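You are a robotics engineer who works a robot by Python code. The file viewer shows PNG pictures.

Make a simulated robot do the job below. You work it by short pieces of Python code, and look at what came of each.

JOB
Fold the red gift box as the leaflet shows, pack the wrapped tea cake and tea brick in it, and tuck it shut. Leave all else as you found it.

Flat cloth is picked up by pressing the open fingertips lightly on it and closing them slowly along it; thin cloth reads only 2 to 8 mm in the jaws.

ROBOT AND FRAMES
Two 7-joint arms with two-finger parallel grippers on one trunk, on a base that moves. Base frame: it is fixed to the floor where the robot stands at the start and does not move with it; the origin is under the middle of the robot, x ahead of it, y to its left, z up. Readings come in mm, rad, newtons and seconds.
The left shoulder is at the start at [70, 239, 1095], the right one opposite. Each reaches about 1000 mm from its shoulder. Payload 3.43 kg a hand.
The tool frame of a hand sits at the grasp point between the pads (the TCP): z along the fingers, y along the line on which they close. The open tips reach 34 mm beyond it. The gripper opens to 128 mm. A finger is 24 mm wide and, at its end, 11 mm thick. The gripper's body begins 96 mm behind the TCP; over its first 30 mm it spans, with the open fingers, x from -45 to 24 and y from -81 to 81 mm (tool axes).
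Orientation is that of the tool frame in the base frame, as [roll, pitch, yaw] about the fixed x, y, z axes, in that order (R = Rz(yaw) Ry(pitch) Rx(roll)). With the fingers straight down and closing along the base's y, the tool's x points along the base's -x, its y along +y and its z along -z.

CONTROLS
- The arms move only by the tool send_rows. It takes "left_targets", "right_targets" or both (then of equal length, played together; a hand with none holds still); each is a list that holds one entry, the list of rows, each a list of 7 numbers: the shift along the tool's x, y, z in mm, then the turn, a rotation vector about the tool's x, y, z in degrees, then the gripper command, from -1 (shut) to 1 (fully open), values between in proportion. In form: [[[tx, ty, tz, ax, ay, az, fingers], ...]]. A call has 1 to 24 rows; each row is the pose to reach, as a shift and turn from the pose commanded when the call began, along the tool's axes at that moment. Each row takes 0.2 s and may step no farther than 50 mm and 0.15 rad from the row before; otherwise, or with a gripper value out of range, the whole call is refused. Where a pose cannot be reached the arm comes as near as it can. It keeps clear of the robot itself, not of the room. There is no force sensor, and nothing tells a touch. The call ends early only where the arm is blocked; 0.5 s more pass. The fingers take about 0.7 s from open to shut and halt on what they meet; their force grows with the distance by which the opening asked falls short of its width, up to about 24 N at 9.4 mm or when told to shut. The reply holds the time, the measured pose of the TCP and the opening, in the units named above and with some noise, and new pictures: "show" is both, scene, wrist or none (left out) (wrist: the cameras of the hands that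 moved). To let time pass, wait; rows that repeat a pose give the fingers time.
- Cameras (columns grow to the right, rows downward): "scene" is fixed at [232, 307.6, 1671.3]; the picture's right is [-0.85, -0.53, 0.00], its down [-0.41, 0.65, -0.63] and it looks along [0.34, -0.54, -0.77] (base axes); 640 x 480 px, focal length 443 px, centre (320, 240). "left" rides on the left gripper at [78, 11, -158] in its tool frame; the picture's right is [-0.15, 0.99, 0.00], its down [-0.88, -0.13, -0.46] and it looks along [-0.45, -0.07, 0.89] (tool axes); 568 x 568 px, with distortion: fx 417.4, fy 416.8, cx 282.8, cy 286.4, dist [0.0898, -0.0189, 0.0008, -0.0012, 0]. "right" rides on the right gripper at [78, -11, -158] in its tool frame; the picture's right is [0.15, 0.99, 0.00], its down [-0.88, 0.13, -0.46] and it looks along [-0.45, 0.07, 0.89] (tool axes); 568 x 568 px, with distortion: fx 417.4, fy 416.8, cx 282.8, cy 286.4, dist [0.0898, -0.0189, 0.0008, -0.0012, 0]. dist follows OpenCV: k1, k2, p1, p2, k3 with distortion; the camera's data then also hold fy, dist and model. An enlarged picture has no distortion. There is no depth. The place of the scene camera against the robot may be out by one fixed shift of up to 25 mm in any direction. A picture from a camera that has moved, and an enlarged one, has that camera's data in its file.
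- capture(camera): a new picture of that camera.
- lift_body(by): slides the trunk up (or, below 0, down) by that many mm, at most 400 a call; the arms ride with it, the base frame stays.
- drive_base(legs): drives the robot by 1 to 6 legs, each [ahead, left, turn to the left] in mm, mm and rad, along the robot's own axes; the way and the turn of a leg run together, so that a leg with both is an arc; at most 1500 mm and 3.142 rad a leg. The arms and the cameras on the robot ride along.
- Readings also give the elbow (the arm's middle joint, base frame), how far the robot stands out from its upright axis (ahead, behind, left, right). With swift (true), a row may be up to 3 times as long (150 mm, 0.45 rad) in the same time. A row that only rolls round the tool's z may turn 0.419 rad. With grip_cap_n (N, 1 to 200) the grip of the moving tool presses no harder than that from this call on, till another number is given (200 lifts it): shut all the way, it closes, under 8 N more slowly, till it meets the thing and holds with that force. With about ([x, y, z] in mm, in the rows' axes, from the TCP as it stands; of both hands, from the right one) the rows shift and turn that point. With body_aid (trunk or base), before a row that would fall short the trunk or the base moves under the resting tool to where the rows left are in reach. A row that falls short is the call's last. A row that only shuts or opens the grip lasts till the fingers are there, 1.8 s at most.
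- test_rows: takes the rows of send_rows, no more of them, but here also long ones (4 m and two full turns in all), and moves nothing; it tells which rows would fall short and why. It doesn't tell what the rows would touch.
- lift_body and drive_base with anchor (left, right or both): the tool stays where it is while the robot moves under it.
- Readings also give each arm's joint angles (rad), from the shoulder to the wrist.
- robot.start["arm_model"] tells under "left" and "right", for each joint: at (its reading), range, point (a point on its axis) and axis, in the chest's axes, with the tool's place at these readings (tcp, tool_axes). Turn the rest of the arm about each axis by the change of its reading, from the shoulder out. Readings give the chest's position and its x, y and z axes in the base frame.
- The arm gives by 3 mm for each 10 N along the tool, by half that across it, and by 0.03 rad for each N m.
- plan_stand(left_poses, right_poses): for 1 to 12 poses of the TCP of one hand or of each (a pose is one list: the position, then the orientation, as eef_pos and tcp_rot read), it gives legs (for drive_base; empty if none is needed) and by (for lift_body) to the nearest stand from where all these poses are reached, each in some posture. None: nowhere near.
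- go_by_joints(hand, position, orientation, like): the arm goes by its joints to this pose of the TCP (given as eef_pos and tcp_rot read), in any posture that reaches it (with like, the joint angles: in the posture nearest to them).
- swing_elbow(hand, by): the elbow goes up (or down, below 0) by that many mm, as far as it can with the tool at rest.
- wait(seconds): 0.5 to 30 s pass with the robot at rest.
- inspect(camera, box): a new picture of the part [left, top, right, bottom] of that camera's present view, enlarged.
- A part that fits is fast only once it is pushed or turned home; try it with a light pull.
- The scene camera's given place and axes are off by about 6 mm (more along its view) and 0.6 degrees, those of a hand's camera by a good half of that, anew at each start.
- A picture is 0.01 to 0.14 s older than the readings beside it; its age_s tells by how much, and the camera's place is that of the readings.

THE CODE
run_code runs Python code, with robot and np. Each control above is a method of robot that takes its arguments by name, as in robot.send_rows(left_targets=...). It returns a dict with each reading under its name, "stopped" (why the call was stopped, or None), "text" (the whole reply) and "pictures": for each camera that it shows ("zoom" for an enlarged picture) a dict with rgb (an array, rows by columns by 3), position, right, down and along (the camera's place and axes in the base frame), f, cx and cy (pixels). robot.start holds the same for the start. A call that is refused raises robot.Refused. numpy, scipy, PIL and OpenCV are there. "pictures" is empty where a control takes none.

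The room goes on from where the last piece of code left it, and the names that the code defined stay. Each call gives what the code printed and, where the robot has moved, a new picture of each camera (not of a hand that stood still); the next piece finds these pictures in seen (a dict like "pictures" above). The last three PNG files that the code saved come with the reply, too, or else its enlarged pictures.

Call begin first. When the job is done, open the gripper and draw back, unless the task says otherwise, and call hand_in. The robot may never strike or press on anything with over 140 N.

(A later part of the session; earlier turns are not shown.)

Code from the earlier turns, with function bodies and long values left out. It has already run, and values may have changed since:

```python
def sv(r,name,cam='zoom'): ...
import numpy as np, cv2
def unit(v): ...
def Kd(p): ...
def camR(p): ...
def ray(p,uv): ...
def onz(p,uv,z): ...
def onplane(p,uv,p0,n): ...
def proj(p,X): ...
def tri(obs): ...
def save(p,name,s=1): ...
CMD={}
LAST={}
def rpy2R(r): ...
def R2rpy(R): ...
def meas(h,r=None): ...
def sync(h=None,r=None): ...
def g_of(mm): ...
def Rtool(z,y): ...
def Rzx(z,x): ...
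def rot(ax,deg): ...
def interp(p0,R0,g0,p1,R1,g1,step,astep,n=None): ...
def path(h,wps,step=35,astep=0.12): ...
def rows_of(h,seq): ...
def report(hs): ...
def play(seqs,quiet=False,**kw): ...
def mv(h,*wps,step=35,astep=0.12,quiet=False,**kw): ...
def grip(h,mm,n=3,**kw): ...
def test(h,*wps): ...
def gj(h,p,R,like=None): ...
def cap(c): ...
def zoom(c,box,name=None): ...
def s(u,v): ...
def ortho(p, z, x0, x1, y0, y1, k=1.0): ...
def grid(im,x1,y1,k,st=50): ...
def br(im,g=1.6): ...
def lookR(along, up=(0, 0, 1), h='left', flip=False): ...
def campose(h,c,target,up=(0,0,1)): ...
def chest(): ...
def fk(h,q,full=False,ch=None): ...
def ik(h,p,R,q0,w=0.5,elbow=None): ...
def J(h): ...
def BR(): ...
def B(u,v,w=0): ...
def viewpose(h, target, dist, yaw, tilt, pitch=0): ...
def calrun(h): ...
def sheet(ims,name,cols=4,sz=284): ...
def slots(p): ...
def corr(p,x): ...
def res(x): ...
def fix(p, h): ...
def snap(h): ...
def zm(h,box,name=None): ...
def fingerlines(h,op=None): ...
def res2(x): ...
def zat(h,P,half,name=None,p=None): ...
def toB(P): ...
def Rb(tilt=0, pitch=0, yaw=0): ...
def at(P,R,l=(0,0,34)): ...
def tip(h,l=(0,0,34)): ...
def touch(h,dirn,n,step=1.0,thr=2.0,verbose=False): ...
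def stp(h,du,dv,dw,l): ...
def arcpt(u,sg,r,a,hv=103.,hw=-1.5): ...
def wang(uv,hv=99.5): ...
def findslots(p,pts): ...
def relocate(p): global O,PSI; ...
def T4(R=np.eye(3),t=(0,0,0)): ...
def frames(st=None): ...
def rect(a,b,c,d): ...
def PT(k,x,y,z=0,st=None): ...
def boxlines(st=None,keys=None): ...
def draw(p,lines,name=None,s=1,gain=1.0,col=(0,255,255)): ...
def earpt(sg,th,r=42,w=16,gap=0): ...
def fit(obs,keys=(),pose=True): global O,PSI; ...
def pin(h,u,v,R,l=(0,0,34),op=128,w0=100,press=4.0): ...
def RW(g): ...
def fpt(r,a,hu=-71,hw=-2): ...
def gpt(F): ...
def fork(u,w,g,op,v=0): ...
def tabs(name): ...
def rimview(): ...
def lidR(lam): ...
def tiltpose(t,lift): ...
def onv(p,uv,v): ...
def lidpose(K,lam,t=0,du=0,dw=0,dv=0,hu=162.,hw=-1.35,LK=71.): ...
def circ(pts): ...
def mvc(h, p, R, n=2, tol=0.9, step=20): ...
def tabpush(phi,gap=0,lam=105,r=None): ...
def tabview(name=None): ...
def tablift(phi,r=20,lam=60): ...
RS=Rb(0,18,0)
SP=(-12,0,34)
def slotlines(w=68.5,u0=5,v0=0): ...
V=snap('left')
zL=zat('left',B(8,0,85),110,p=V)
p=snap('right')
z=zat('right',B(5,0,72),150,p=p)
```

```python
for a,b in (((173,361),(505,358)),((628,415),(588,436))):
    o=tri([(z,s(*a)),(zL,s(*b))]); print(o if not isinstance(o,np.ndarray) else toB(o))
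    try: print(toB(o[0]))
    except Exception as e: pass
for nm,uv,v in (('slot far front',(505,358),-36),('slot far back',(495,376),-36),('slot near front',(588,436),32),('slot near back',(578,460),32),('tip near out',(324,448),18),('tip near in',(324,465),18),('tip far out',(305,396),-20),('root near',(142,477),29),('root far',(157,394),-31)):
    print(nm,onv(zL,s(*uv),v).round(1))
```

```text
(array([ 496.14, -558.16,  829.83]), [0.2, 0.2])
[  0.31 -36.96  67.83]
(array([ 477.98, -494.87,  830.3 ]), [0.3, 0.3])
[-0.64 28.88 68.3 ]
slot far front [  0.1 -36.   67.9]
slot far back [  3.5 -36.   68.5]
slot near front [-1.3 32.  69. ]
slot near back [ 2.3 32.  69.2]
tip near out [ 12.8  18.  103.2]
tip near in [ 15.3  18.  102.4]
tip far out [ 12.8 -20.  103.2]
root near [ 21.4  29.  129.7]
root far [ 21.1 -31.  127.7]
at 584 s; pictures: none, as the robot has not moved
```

```python
mv('left',lidpose(88,165,dw=-0.5,du=-2,dv=-2.5),step=7,astep=0.04)
print(LAST['r']['left_opening'],toB(meas('left')[0]),toB(CMD['left'][0]),J('left'))
TT=(14.2,30.1,109)
print(tip('left',TT))
def look3(half=80):
    global zL,z,V
    zoom('scene',[310,140,430,250],'a.png')
    V=snap('left'); zL=zat('left',B(8,0,78),half,p=V)
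    draw(zL,slotlines(68.3,1.6,-4),'b.png',1.5,1.5)
    p=snap('right'); z=zat('right',B(3,-3,72),130,p=p)
    draw(z,slotlines(68.3,1.6,-4),'c.png',1.5,1.5)
look3()
```

```text
left at [ 482.3 -410.6  868.6] err [-0.39  2.56  0.74] rot err [0.08 0.15 0.23] open 2.0
2.0 [ 25.61 109.07 106.6 ] [ 25.32 106.5  105.86] [ 0.66  0.94 -1.02  2.14 -0.84  0.23 -2.58]
[ 4.48  0.04 81.02]
at 585 s; pictures: scene, left, a.png, b.png, c.png
```

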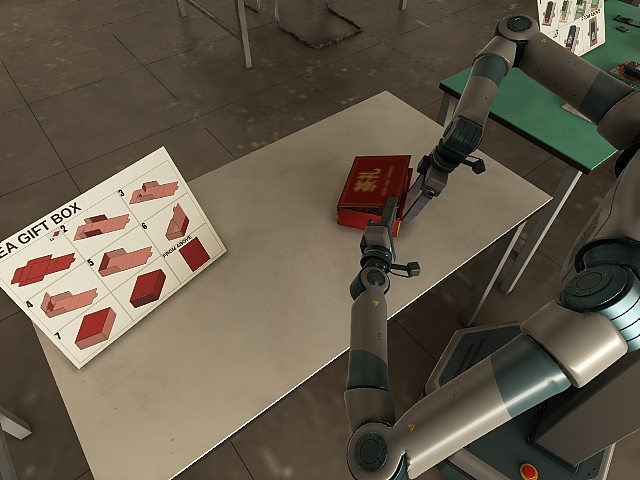

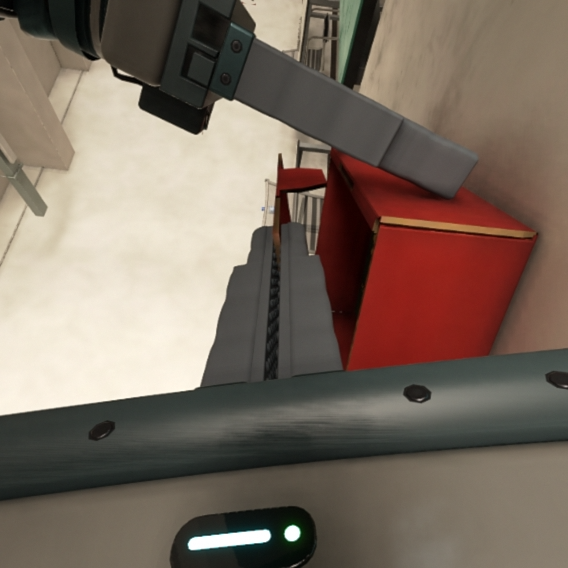

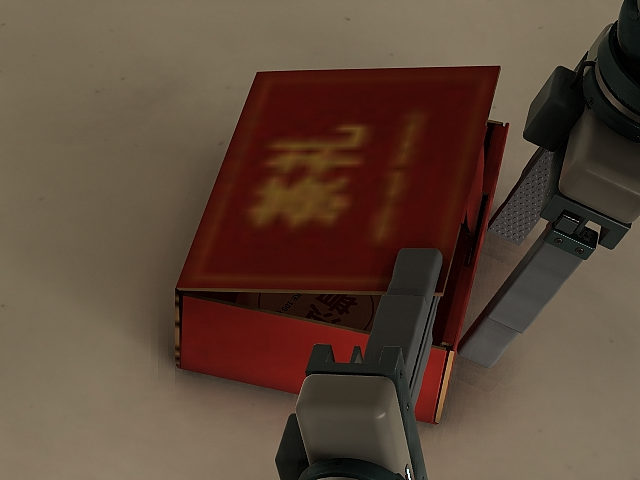

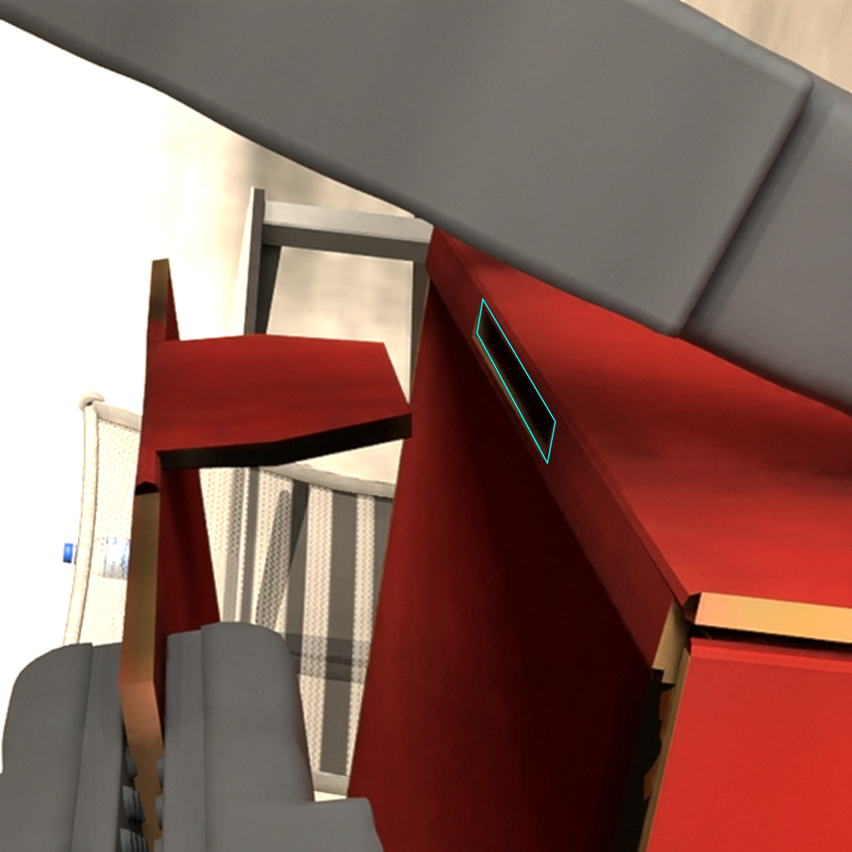

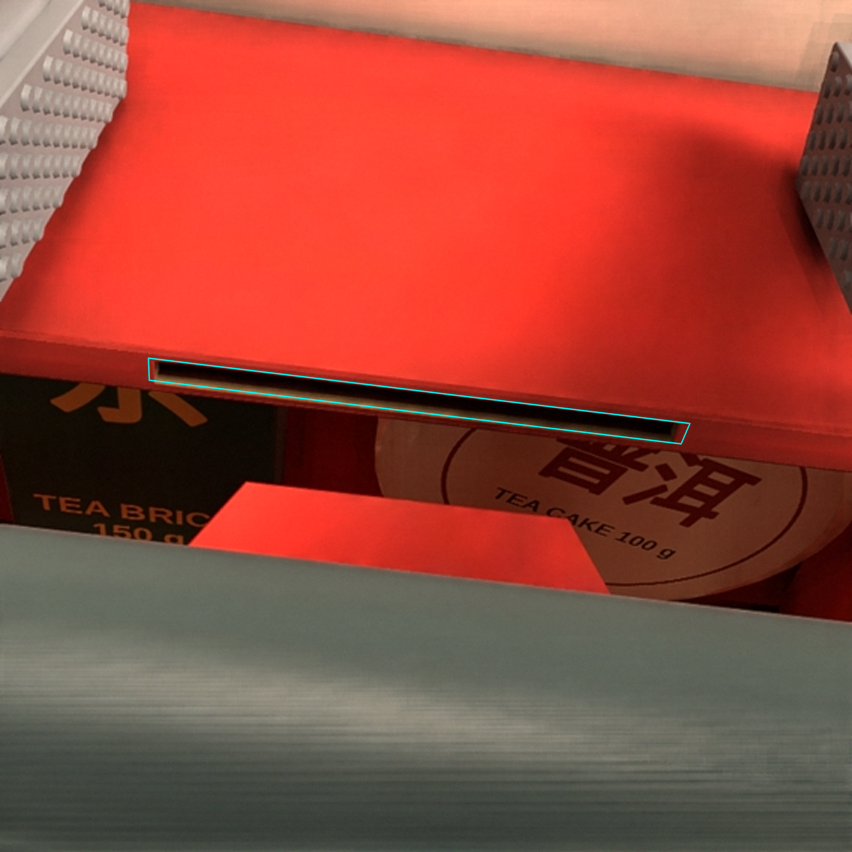

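```python
for a,b in (((246,482),(384,343)),((567,518),(410,411))):
    o=tri([(z,s(*a)),(zL,s(*b))]); print(toB(o[0]),o[1])
for nm,uv,v in (('tip near out',(410,411),15),('tip near in',(410,436),15),('tip far out',(384,343),-23),('slot near front',(554,422),29.5),('slot near back',(546,460),29.5),('slot far front',(483,303),-37.5),('slot far back',(474,331),-37.5)):
    print(nm,onv(zL,s(*uv),v).round(1))
print(tip('right',SP))
```

```text
[  3.72 -23.72  81.77] [0.3, 0.3]
[ 3.33 14.97 81.83] [0.2, 0.2]
tip near out [ 3.4 15.  82. ]
tip near in [ 6.2 15.  81.6]
tip far out [  3.7 -23.   82.1]
slot near front [-0.4 29.5 68.3]
slot near back [ 3.7 29.5 68.4]
slot far front [ -0.2 -37.5  68.2]
slot far back [  3.6 -37.5  68.7]
[-2.37  0.06 21.2 ]
at 585 s; pictures: none, as the robot has not moved
```

```python
mv('left',lidpose(88,167.5,dw=-0.5,du=-5,dv=-2.5),step=3,astep=0.02)
print(LAST['r']['left_opening'],toB(meas('left')[0]),toB(CMD['left'][0]),J('left'))
print(tip('left',TT),tip('right',SP))
look3(60)
```

```text
left at [ 479.4 -411.7  862.7] err [1.03 2.63 0.86] rot err [-0.17 -0.18  0.08] open 2.0
2.0 [ 22.52 108.77 100.7 ] [ 20.84 106.5   99.84] [ 0.63  0.93 -1.    2.14 -0.86  0.23 -2.62]
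[ 2.35 -0.36 74.75] [-2.4  -0.03 21.1 ]
at 586 s; pictures: scene, left, a.png, b.png, c.png
```

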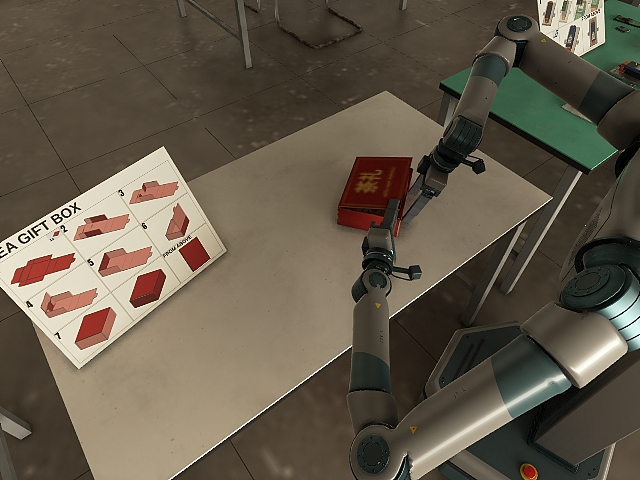

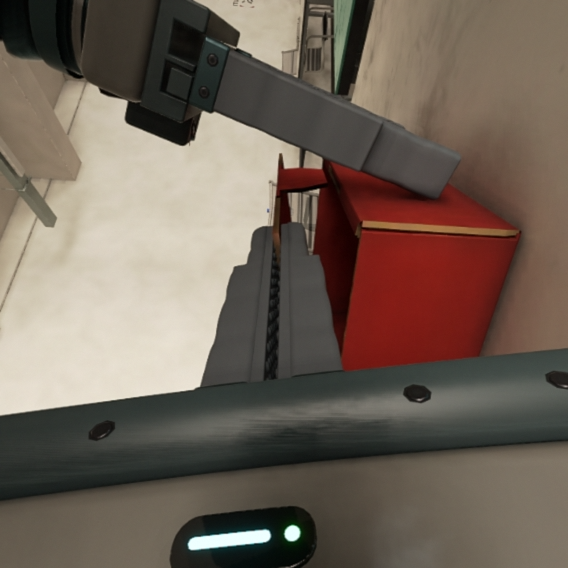

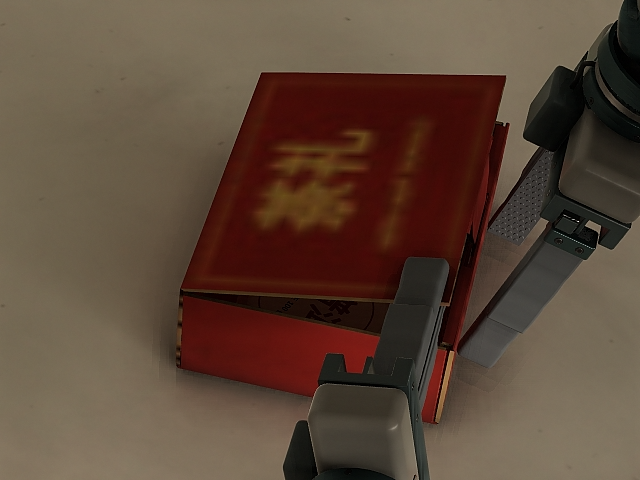

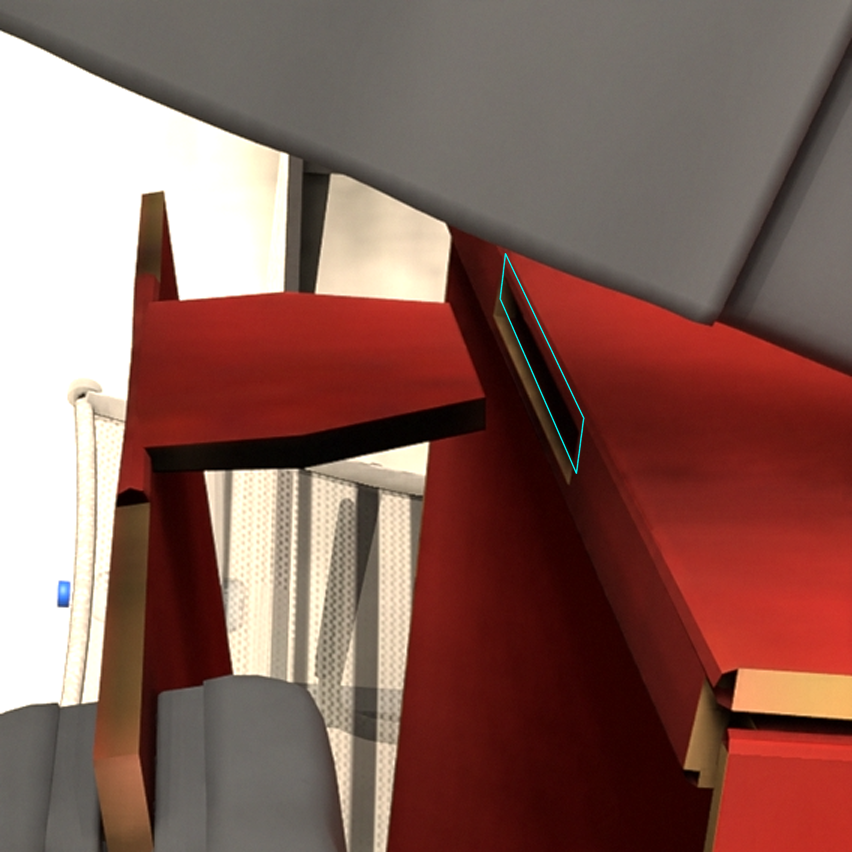

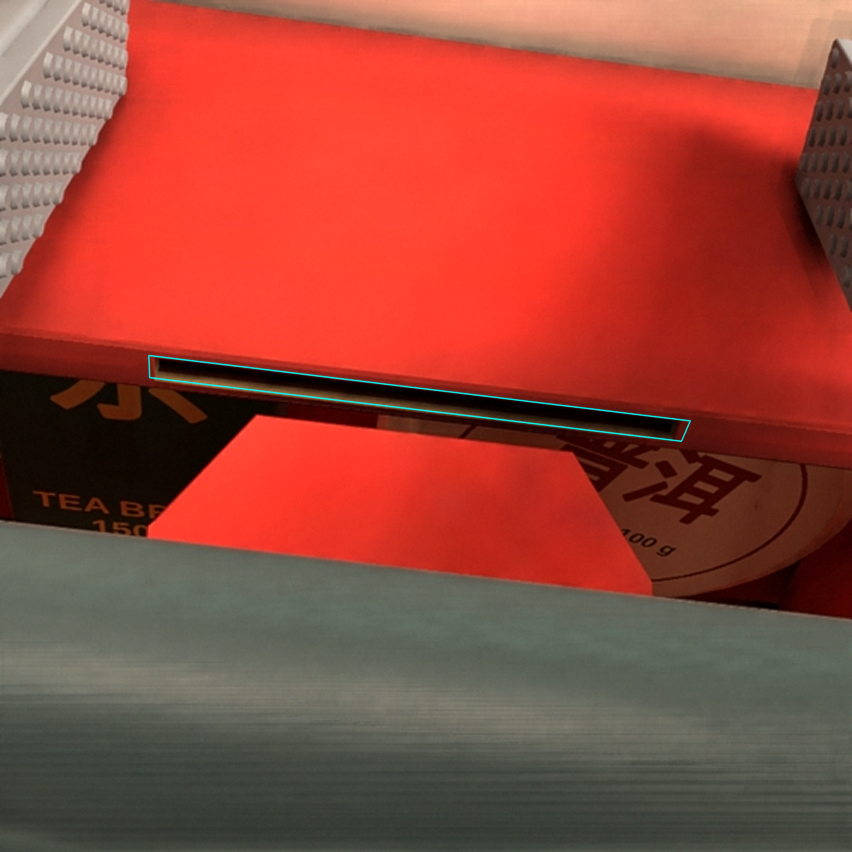

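```python
for nm,uv,v in (('tip near out',(484,398),15),('tip near in',(484,429),15),('tip far out',(449,303),-23),('slot near front',(580,432),29.5),('slot near back',(571,483),29.5),('slot far front',(501,272),-37.5),('slot far back',(494,316),-37.5)):
    print(nm,onv(zL,s(*uv),v).round(1))
for a,b in (((257,415),(449,303)),((572,451),(484,398))):
    o=tri([(z,s(*a)),(zL,s(*b))]); print(toB(o[0]),o[1])
```

```text
tip near out [ 1.8 15.  74.8]
tip near in [ 4.4 15.  74.4]
tip far out [  1.7 -23.   74.9]
slot near front [ 0.6 29.5 68.3]
slot near back [ 4.8 29.5 68.5]
slot far front [  1.1 -37.5  68.5]
slot far back [  5.5 -37.5  68.7]
[  1.49 -23.71  74.36] [0.5, 0.5]
[ 1.41 15.19 74.29] [0.6, 0.6]
at 586 s; pictures: none, as the robot has not moved
```

```python
mv('left',lidpose(88,169.3,dw=-0.5,du=-5,dv=-2.5),lidpose(88,171,dw=-0.5,du=-5,dv=-2.5),step=2,astep=0.02)
print(LAST['r']['left_opening'],toB(meas('left')[0]),toB(CMD['left'][0]),J('left'))
print(tip('left',TT),tip('right',SP))
look3(60)
```

```text
left at [ 477.6 -413.2  854. ] err [0.79 1.55 0.68] rot err [-0.26  0.34  0.17] open 2.0
2.0 [ 20.39 107.79  92.  ] [ 19.23 106.5   91.32] [ 0.6   0.92 -0.98  2.13 -0.89  0.24 -2.66]
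[ 1.8  -1.34 64.92] [-2.38  0.17 21.35]
at 588 s; pictures: scene, left, a.png, b.png, c.png
```

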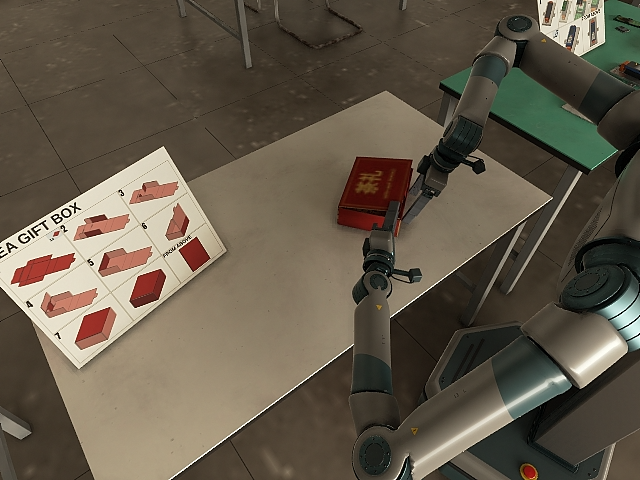

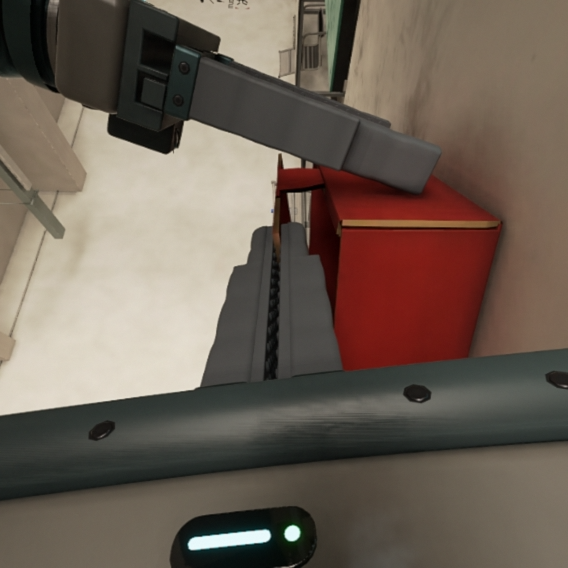

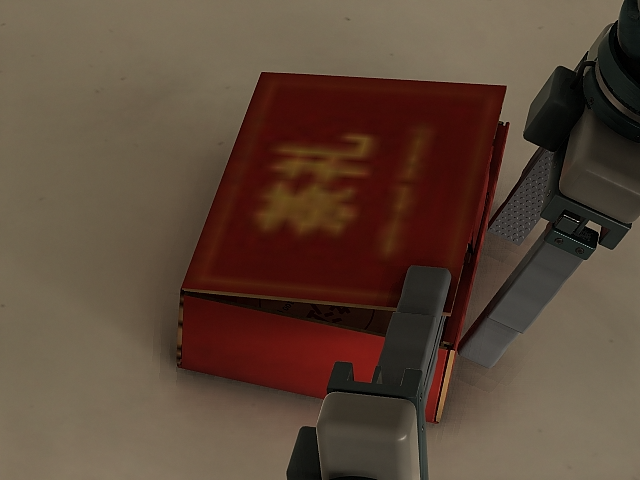

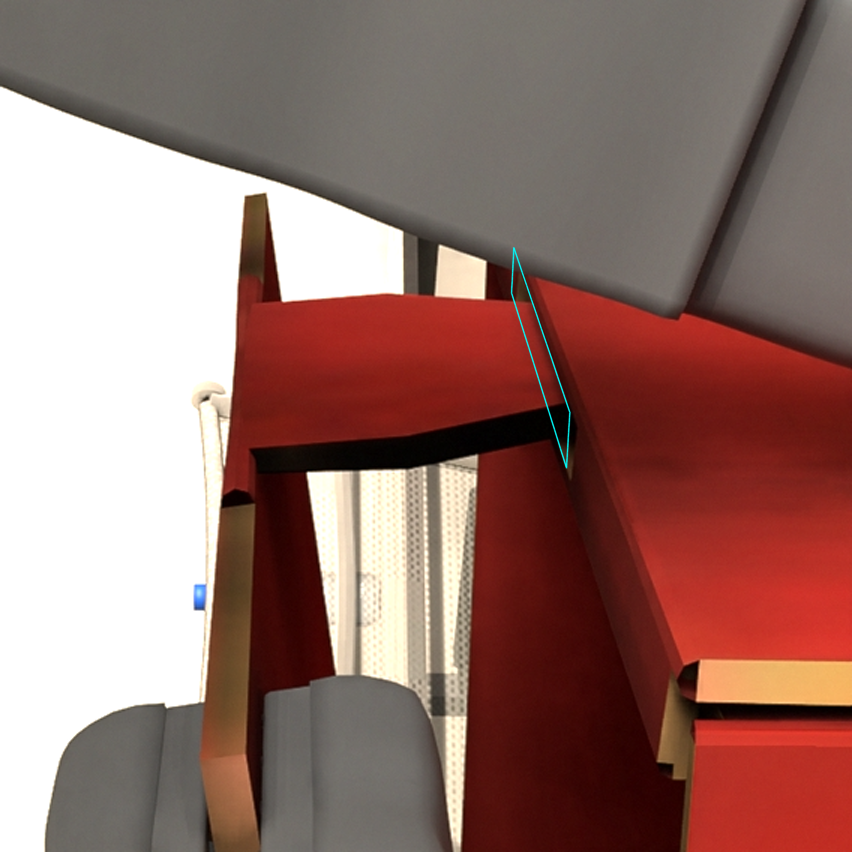

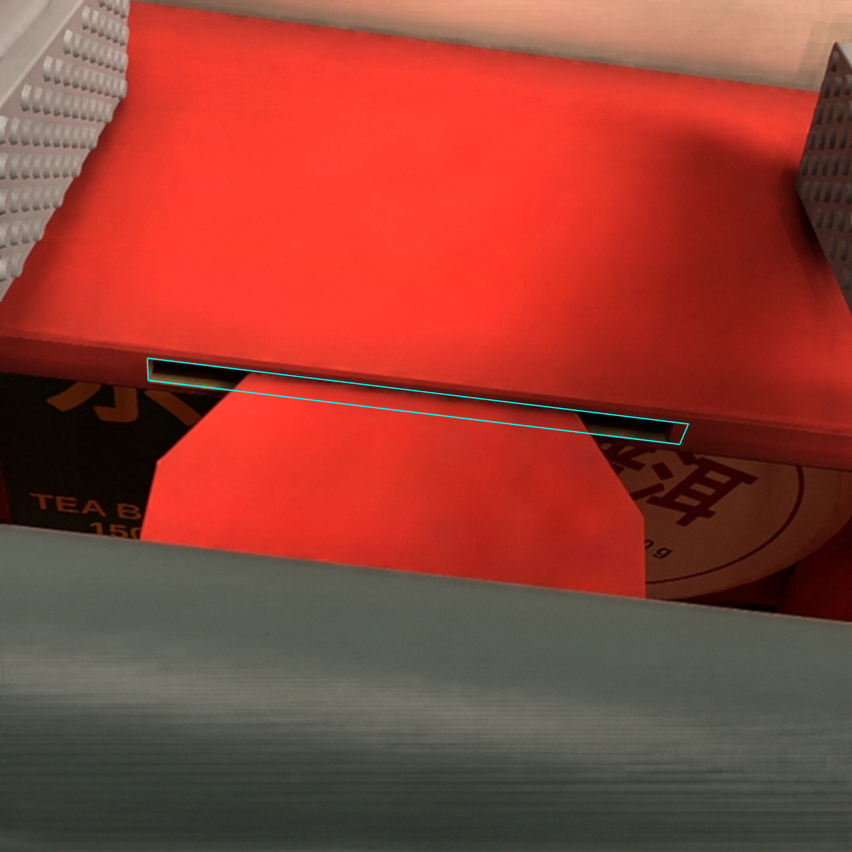

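```python
mv('left',lidpose(88,173,dw=-0.5,du=-4.7,dv=-2.5),step=2,astep=0.02)
print(LAST['r']['left_opening'],toB(meas('left')[0]),toB(CMD['left'][0]),J('left'))
print(tip('left',TT),tip('right',SP))
print('body low',tip('left',(-45,81,-110)))
look3(60)
```

```text
left at [ 476.6 -412.6  849.2] err [0.16 2.25 0.79] rot err [-0.09  0.14  0.09] open 2.0
2.0 [ 19.58 108.63  87.2 ] [ 18.84 106.5   86.41] [ 0.57  0.91 -0.96  2.13 -0.9   0.26 -2.71]
[ 1.92 -0.42 59.19] [-2.49 -0.1  21.33]
body low [ 53.95 218.62   1.13]
at 589 s; pictures: scene, left, a.png, b.png, c.png
```

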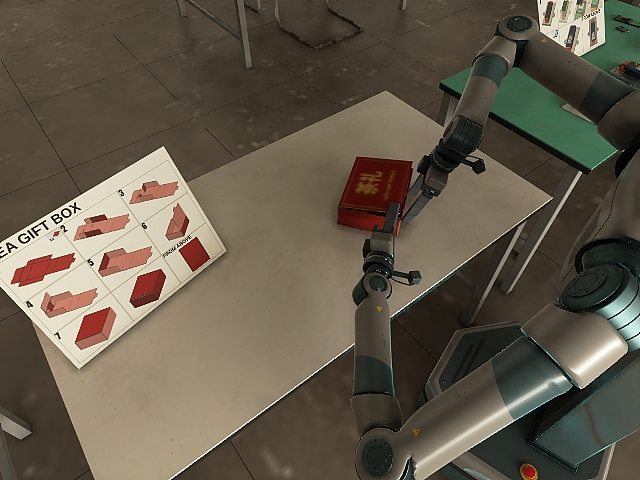

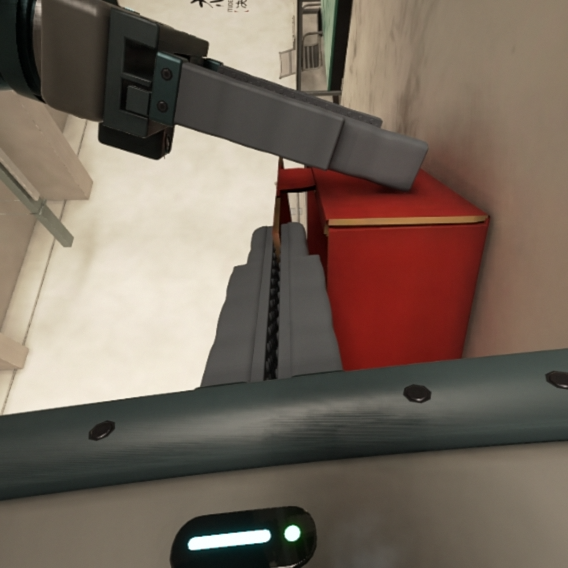

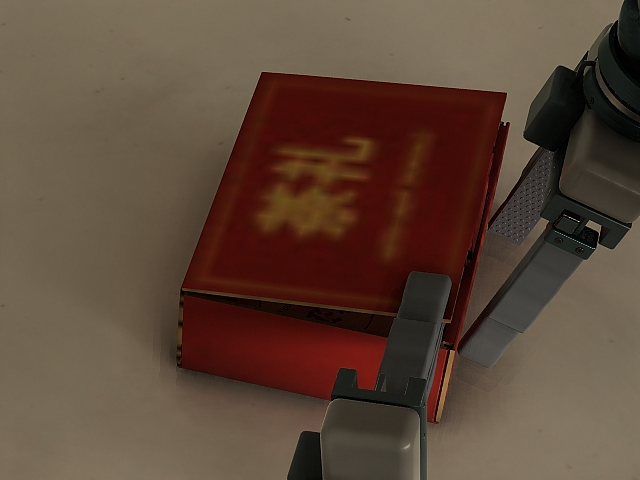

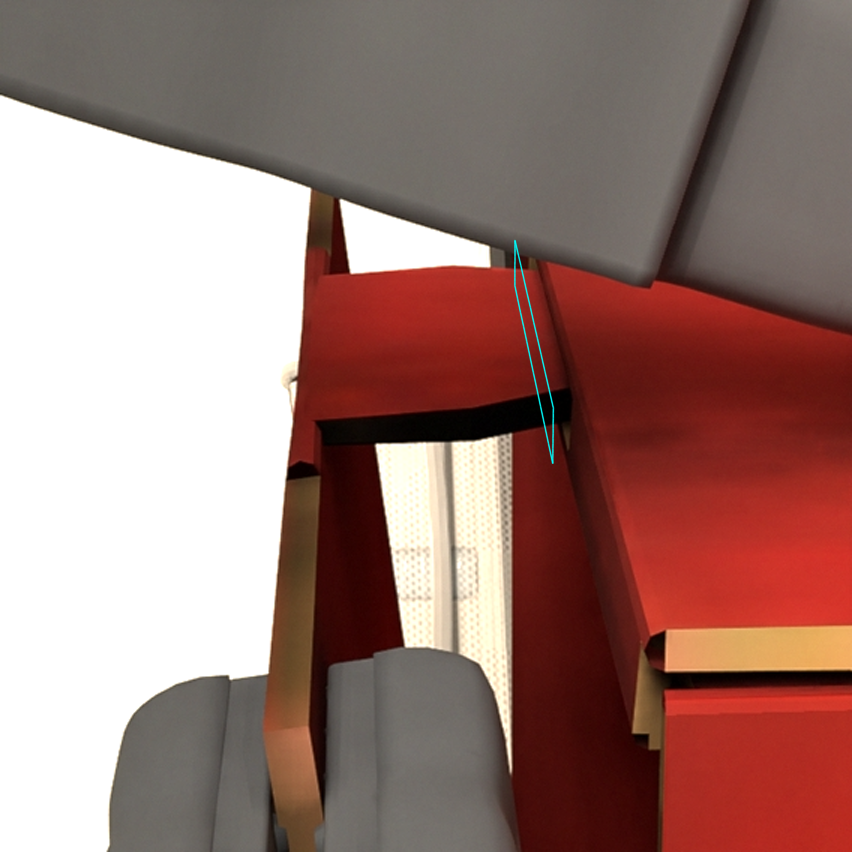

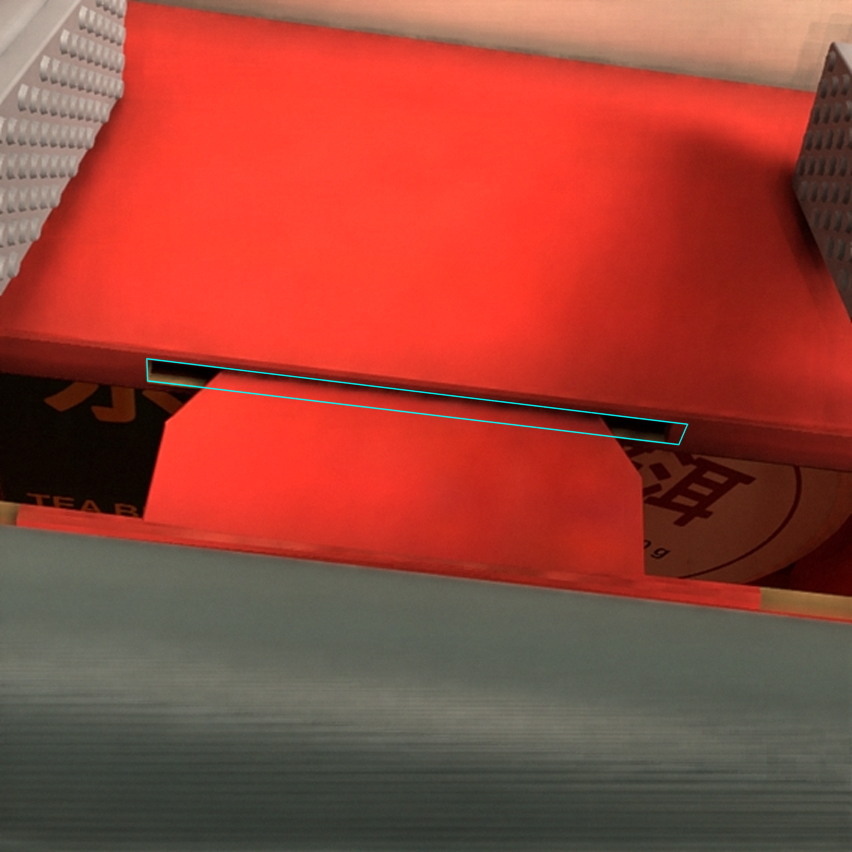

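```python
RP=Rb(0,0,0)
wps=[at(B(-20,-1.5,30),RS,SP),at(B(-20,-4,115),RS,SP),at(B(17,-5,115),RP)+(30,),at(B(17,-5,96),RP)]
print(test('right',*wps))
mv('right',*wps,step=20,astep=0.08)
print(tip('right',(0,0,34)),tip('left',TT),LAST['r']['left_opening'])
zoom('scene',[310,140,430,250],'a.png')
V=snap('left'); zL=zat('left',B(12,0,85),70,p=V)
draw(zL,slotlines(68.3,1.6,-4),'b.png',1.5,1.5)
```

```text
every row is in reach
right at [ 503.7 -521.4  891.8] err [-0.17  1.54 -0.2 ] rot err [-0.01  0.17 -0.2 ] open 29.9
[17.13 -3.45 95.8 ] [ 0.51 -0.66 60.09] 2.0
at 592 s; pictures: scene, right, a.png, b.png
```

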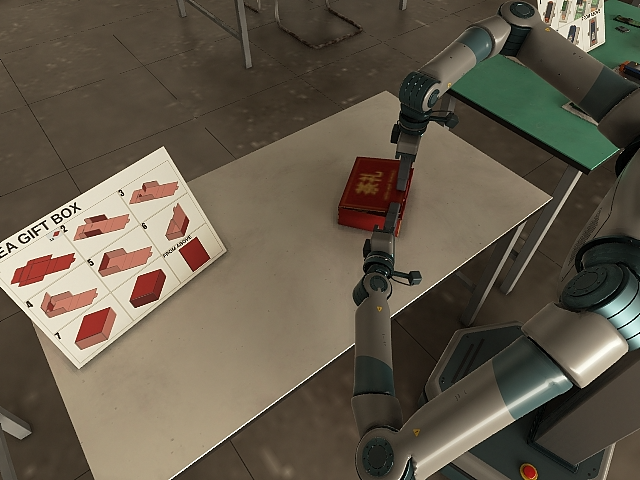

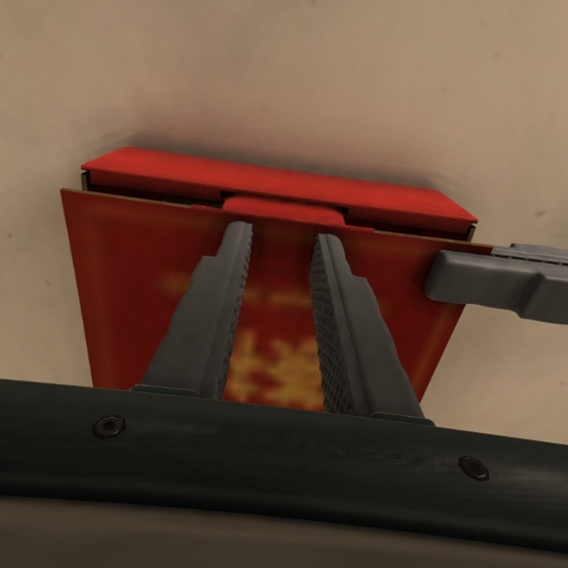

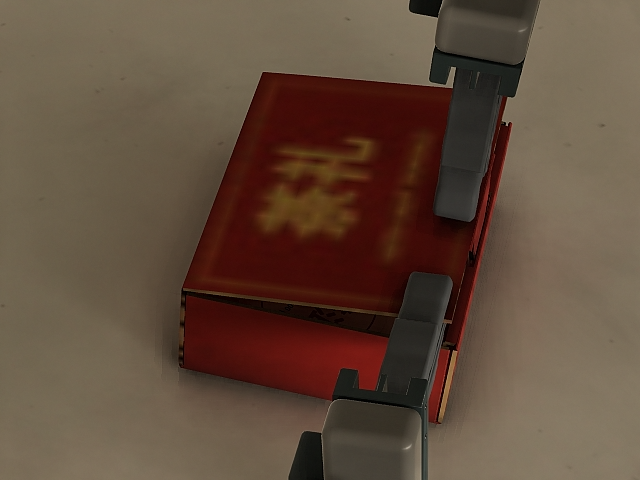

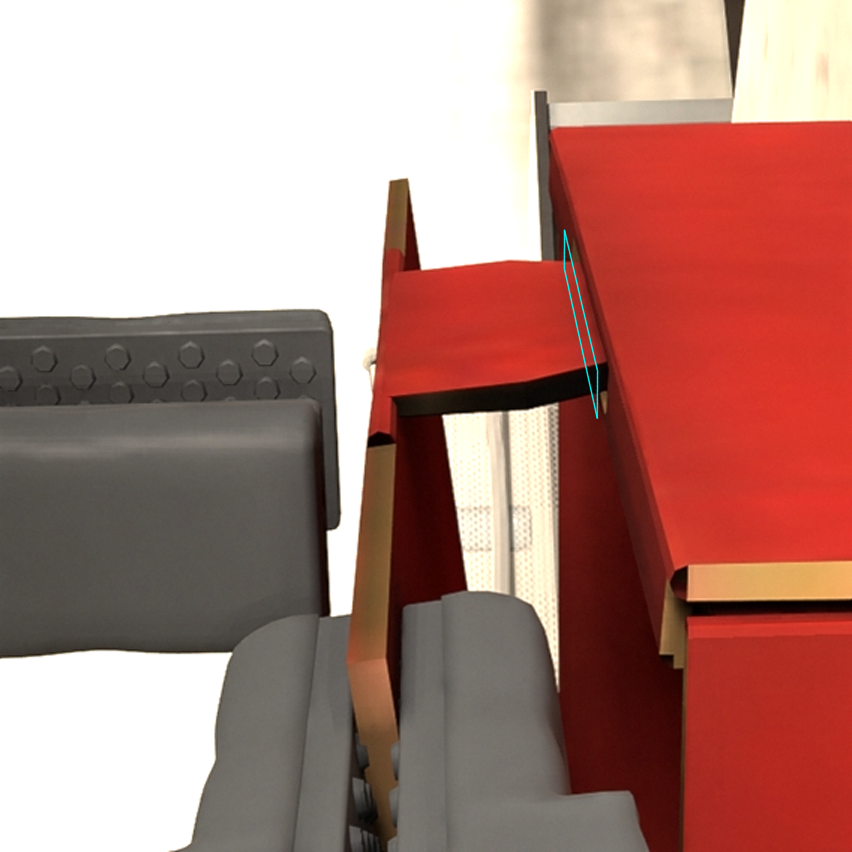

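```python
mv('right',at(B(16,-5,91.5),RP),step=3)
grip('left',12,4)
print(tip('right',(0,0,34)),tip('left',(0,0,0)),LAST['r']['left_opening'])
V=snap('left'); zL=zat('left',B(12,0,80),80,p=V)
draw(zL,slotlines(68.3,1.6,-4),'b.png',1.5,1.5)
p=snap('right'); z=zat('right',B(3,-3,72),130,p=p)
draw(z,[],'c.png',1.5,1.5)
```

```text
right at [ 501.5 -521.5  886.7] err [-1.41  1.7  -0.8 ] rot err [ 0.11  0.15 -0.2 ] open 29.9
left at [ 475.4 -413.   850. ] err [-1.04  1.85  1.59] rot err [-0.09  0.14  0.09] open 11.8
[14.97 -3.09 90.7 ] [ 18.32 108.56  88.  ] 11.8
at 594 s; pictures: scene, right, left, b.png, c.png
```

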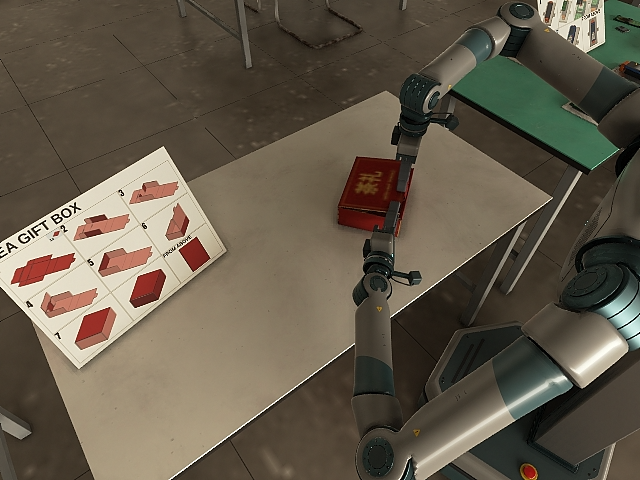

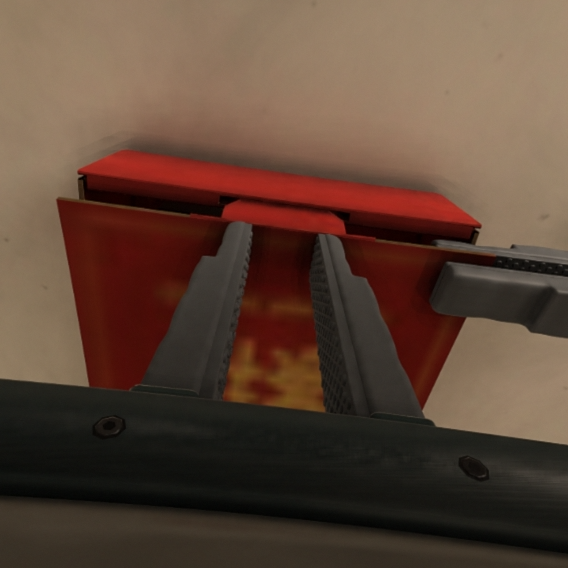

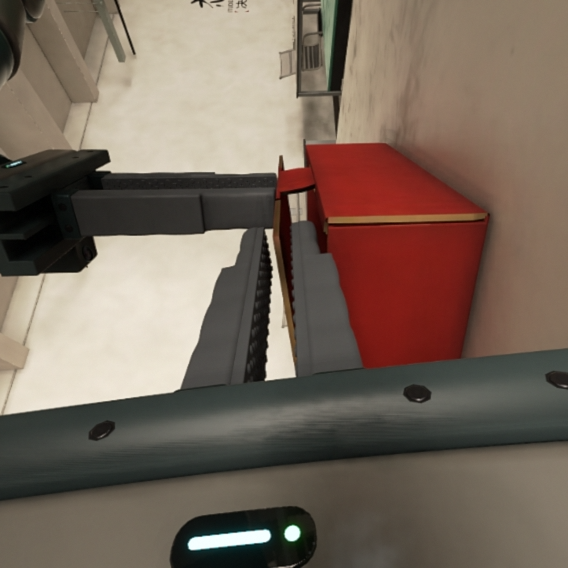

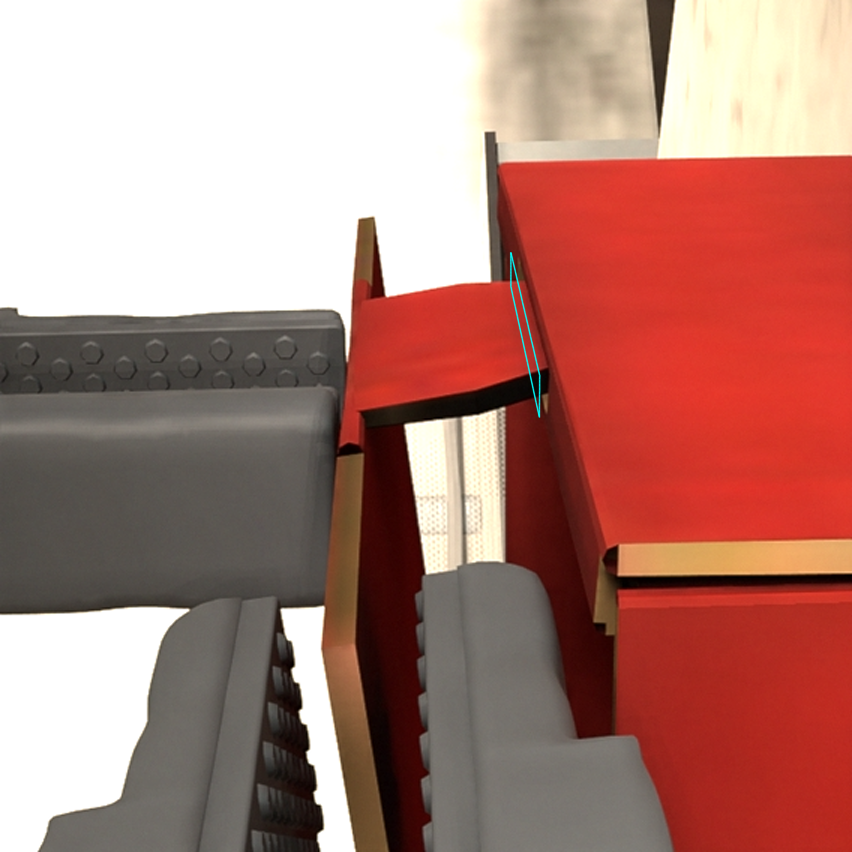

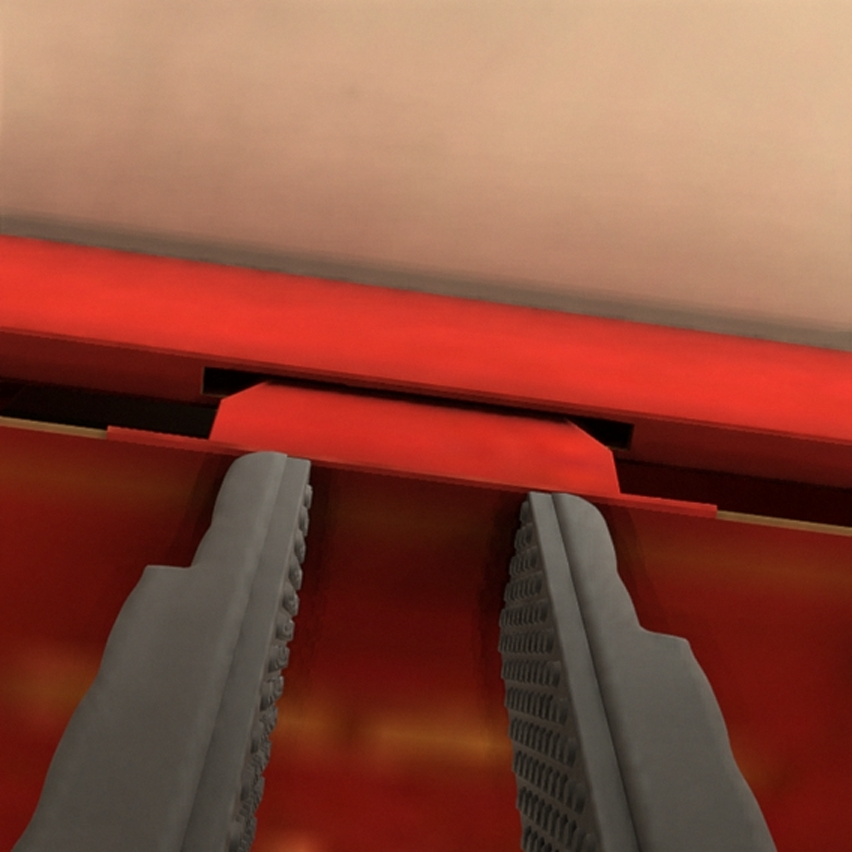

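```python
p0,R0=CMD['left']
mv('left',(p0+BR()@[0,20,0.5],R0),(p0+BR()@[0,45,1],R0),(p0+BR()@[0,60,6],R0),step=10)
mv('right',at(B(15,-5,84.5),RP),step=2.5)
print(tip('right',(0,0,34)),tip('left',(0,0,0)),J('left'))
def look2(half=80):
    global V,zL,z
    V=snap('left'); zL=zat('left',B(12,0,70),half,p=V)
    draw(zL,[],'b.png',1.5,1.5)
    p=snap('right'); z=zat('right',B(3,-3,72),130,p=p)
    draw(z,[],'c.png',1.5,1.5)
look2()
```

```text
left at [ 459.7 -355.   853.8] err [-1.02  1.95 -0.61] rot err [-0.09  0.14  0.09] open 11.8
right at [ 500.6 -522.   880.3] err [-1.34  1.47 -0.2 ] rot err [-0.01  0.17 -0.2 ] open 29.9
[13.99 -3.21 84.3 ] [ 18.05 168.63  91.8 ] [ 0.33  0.96 -0.64  2.15 -0.89  0.43 -2.72]
at 598 s; pictures: scene, right, left, b.png, c.png
```

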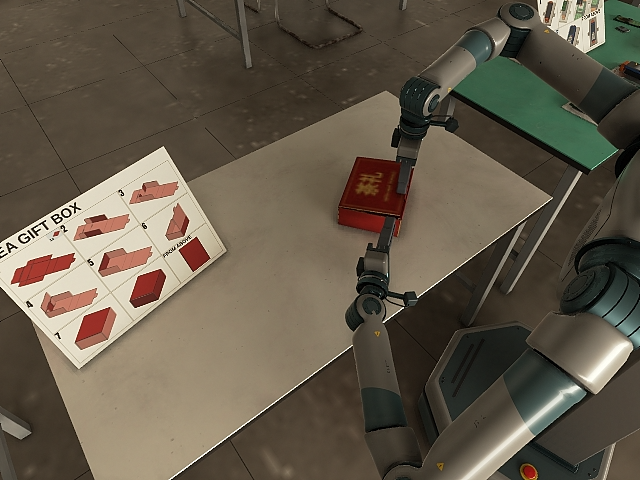

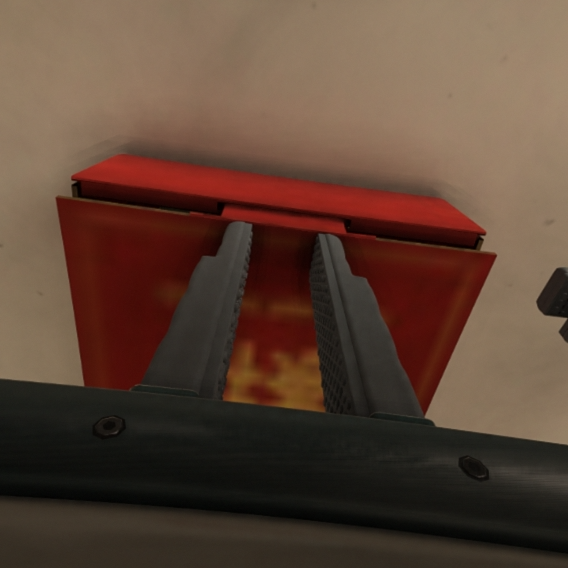

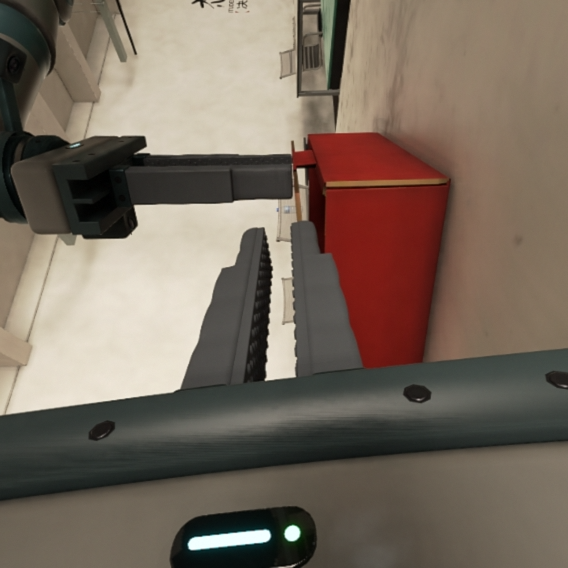

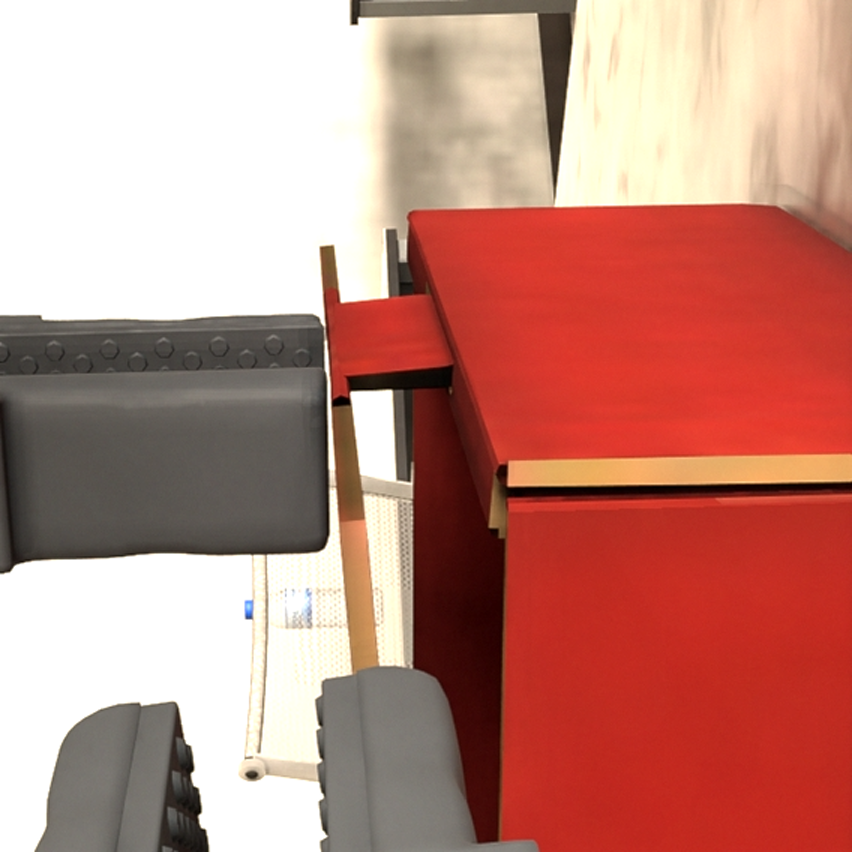

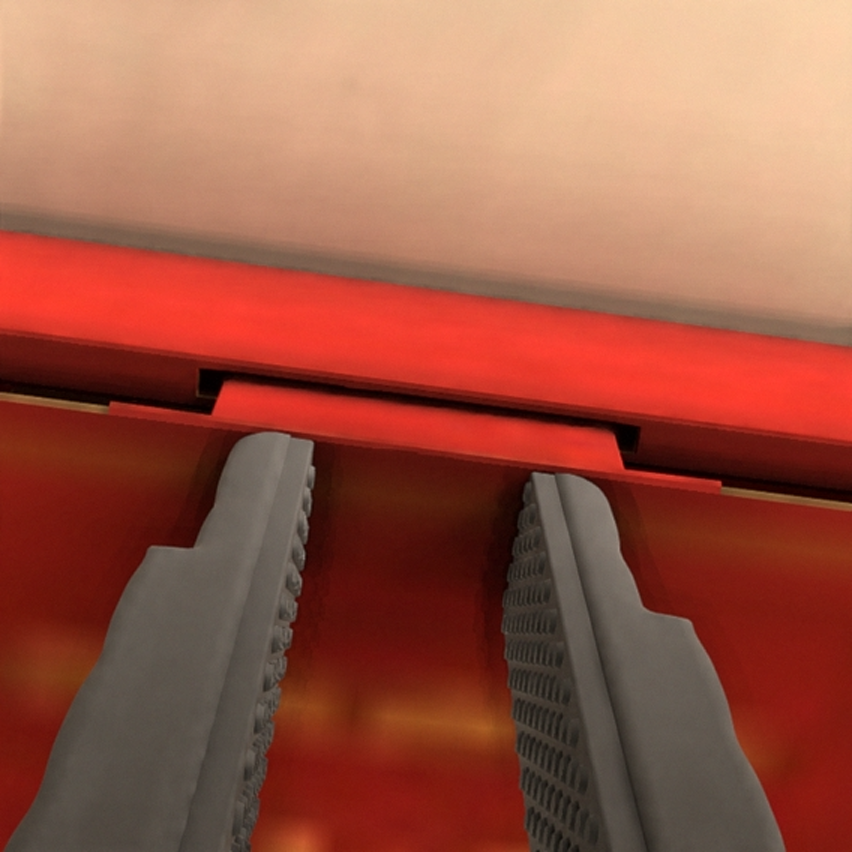

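```python
mv('right',at(B(14,-5,78),RP),at(B(13.5,-5,73),RP),step=2.5)
print(tip('right',(0,0,34)))
look2()
```

```text
right at [ 498.5 -522.3  869.9] err [-2.    1.56  0.9 ] rot err [ 0.07  0.08 -0.26] open 29.9
[11.95 -2.92 73.9 ]
at 599 s; pictures: scene, right, b.png, c.png
```

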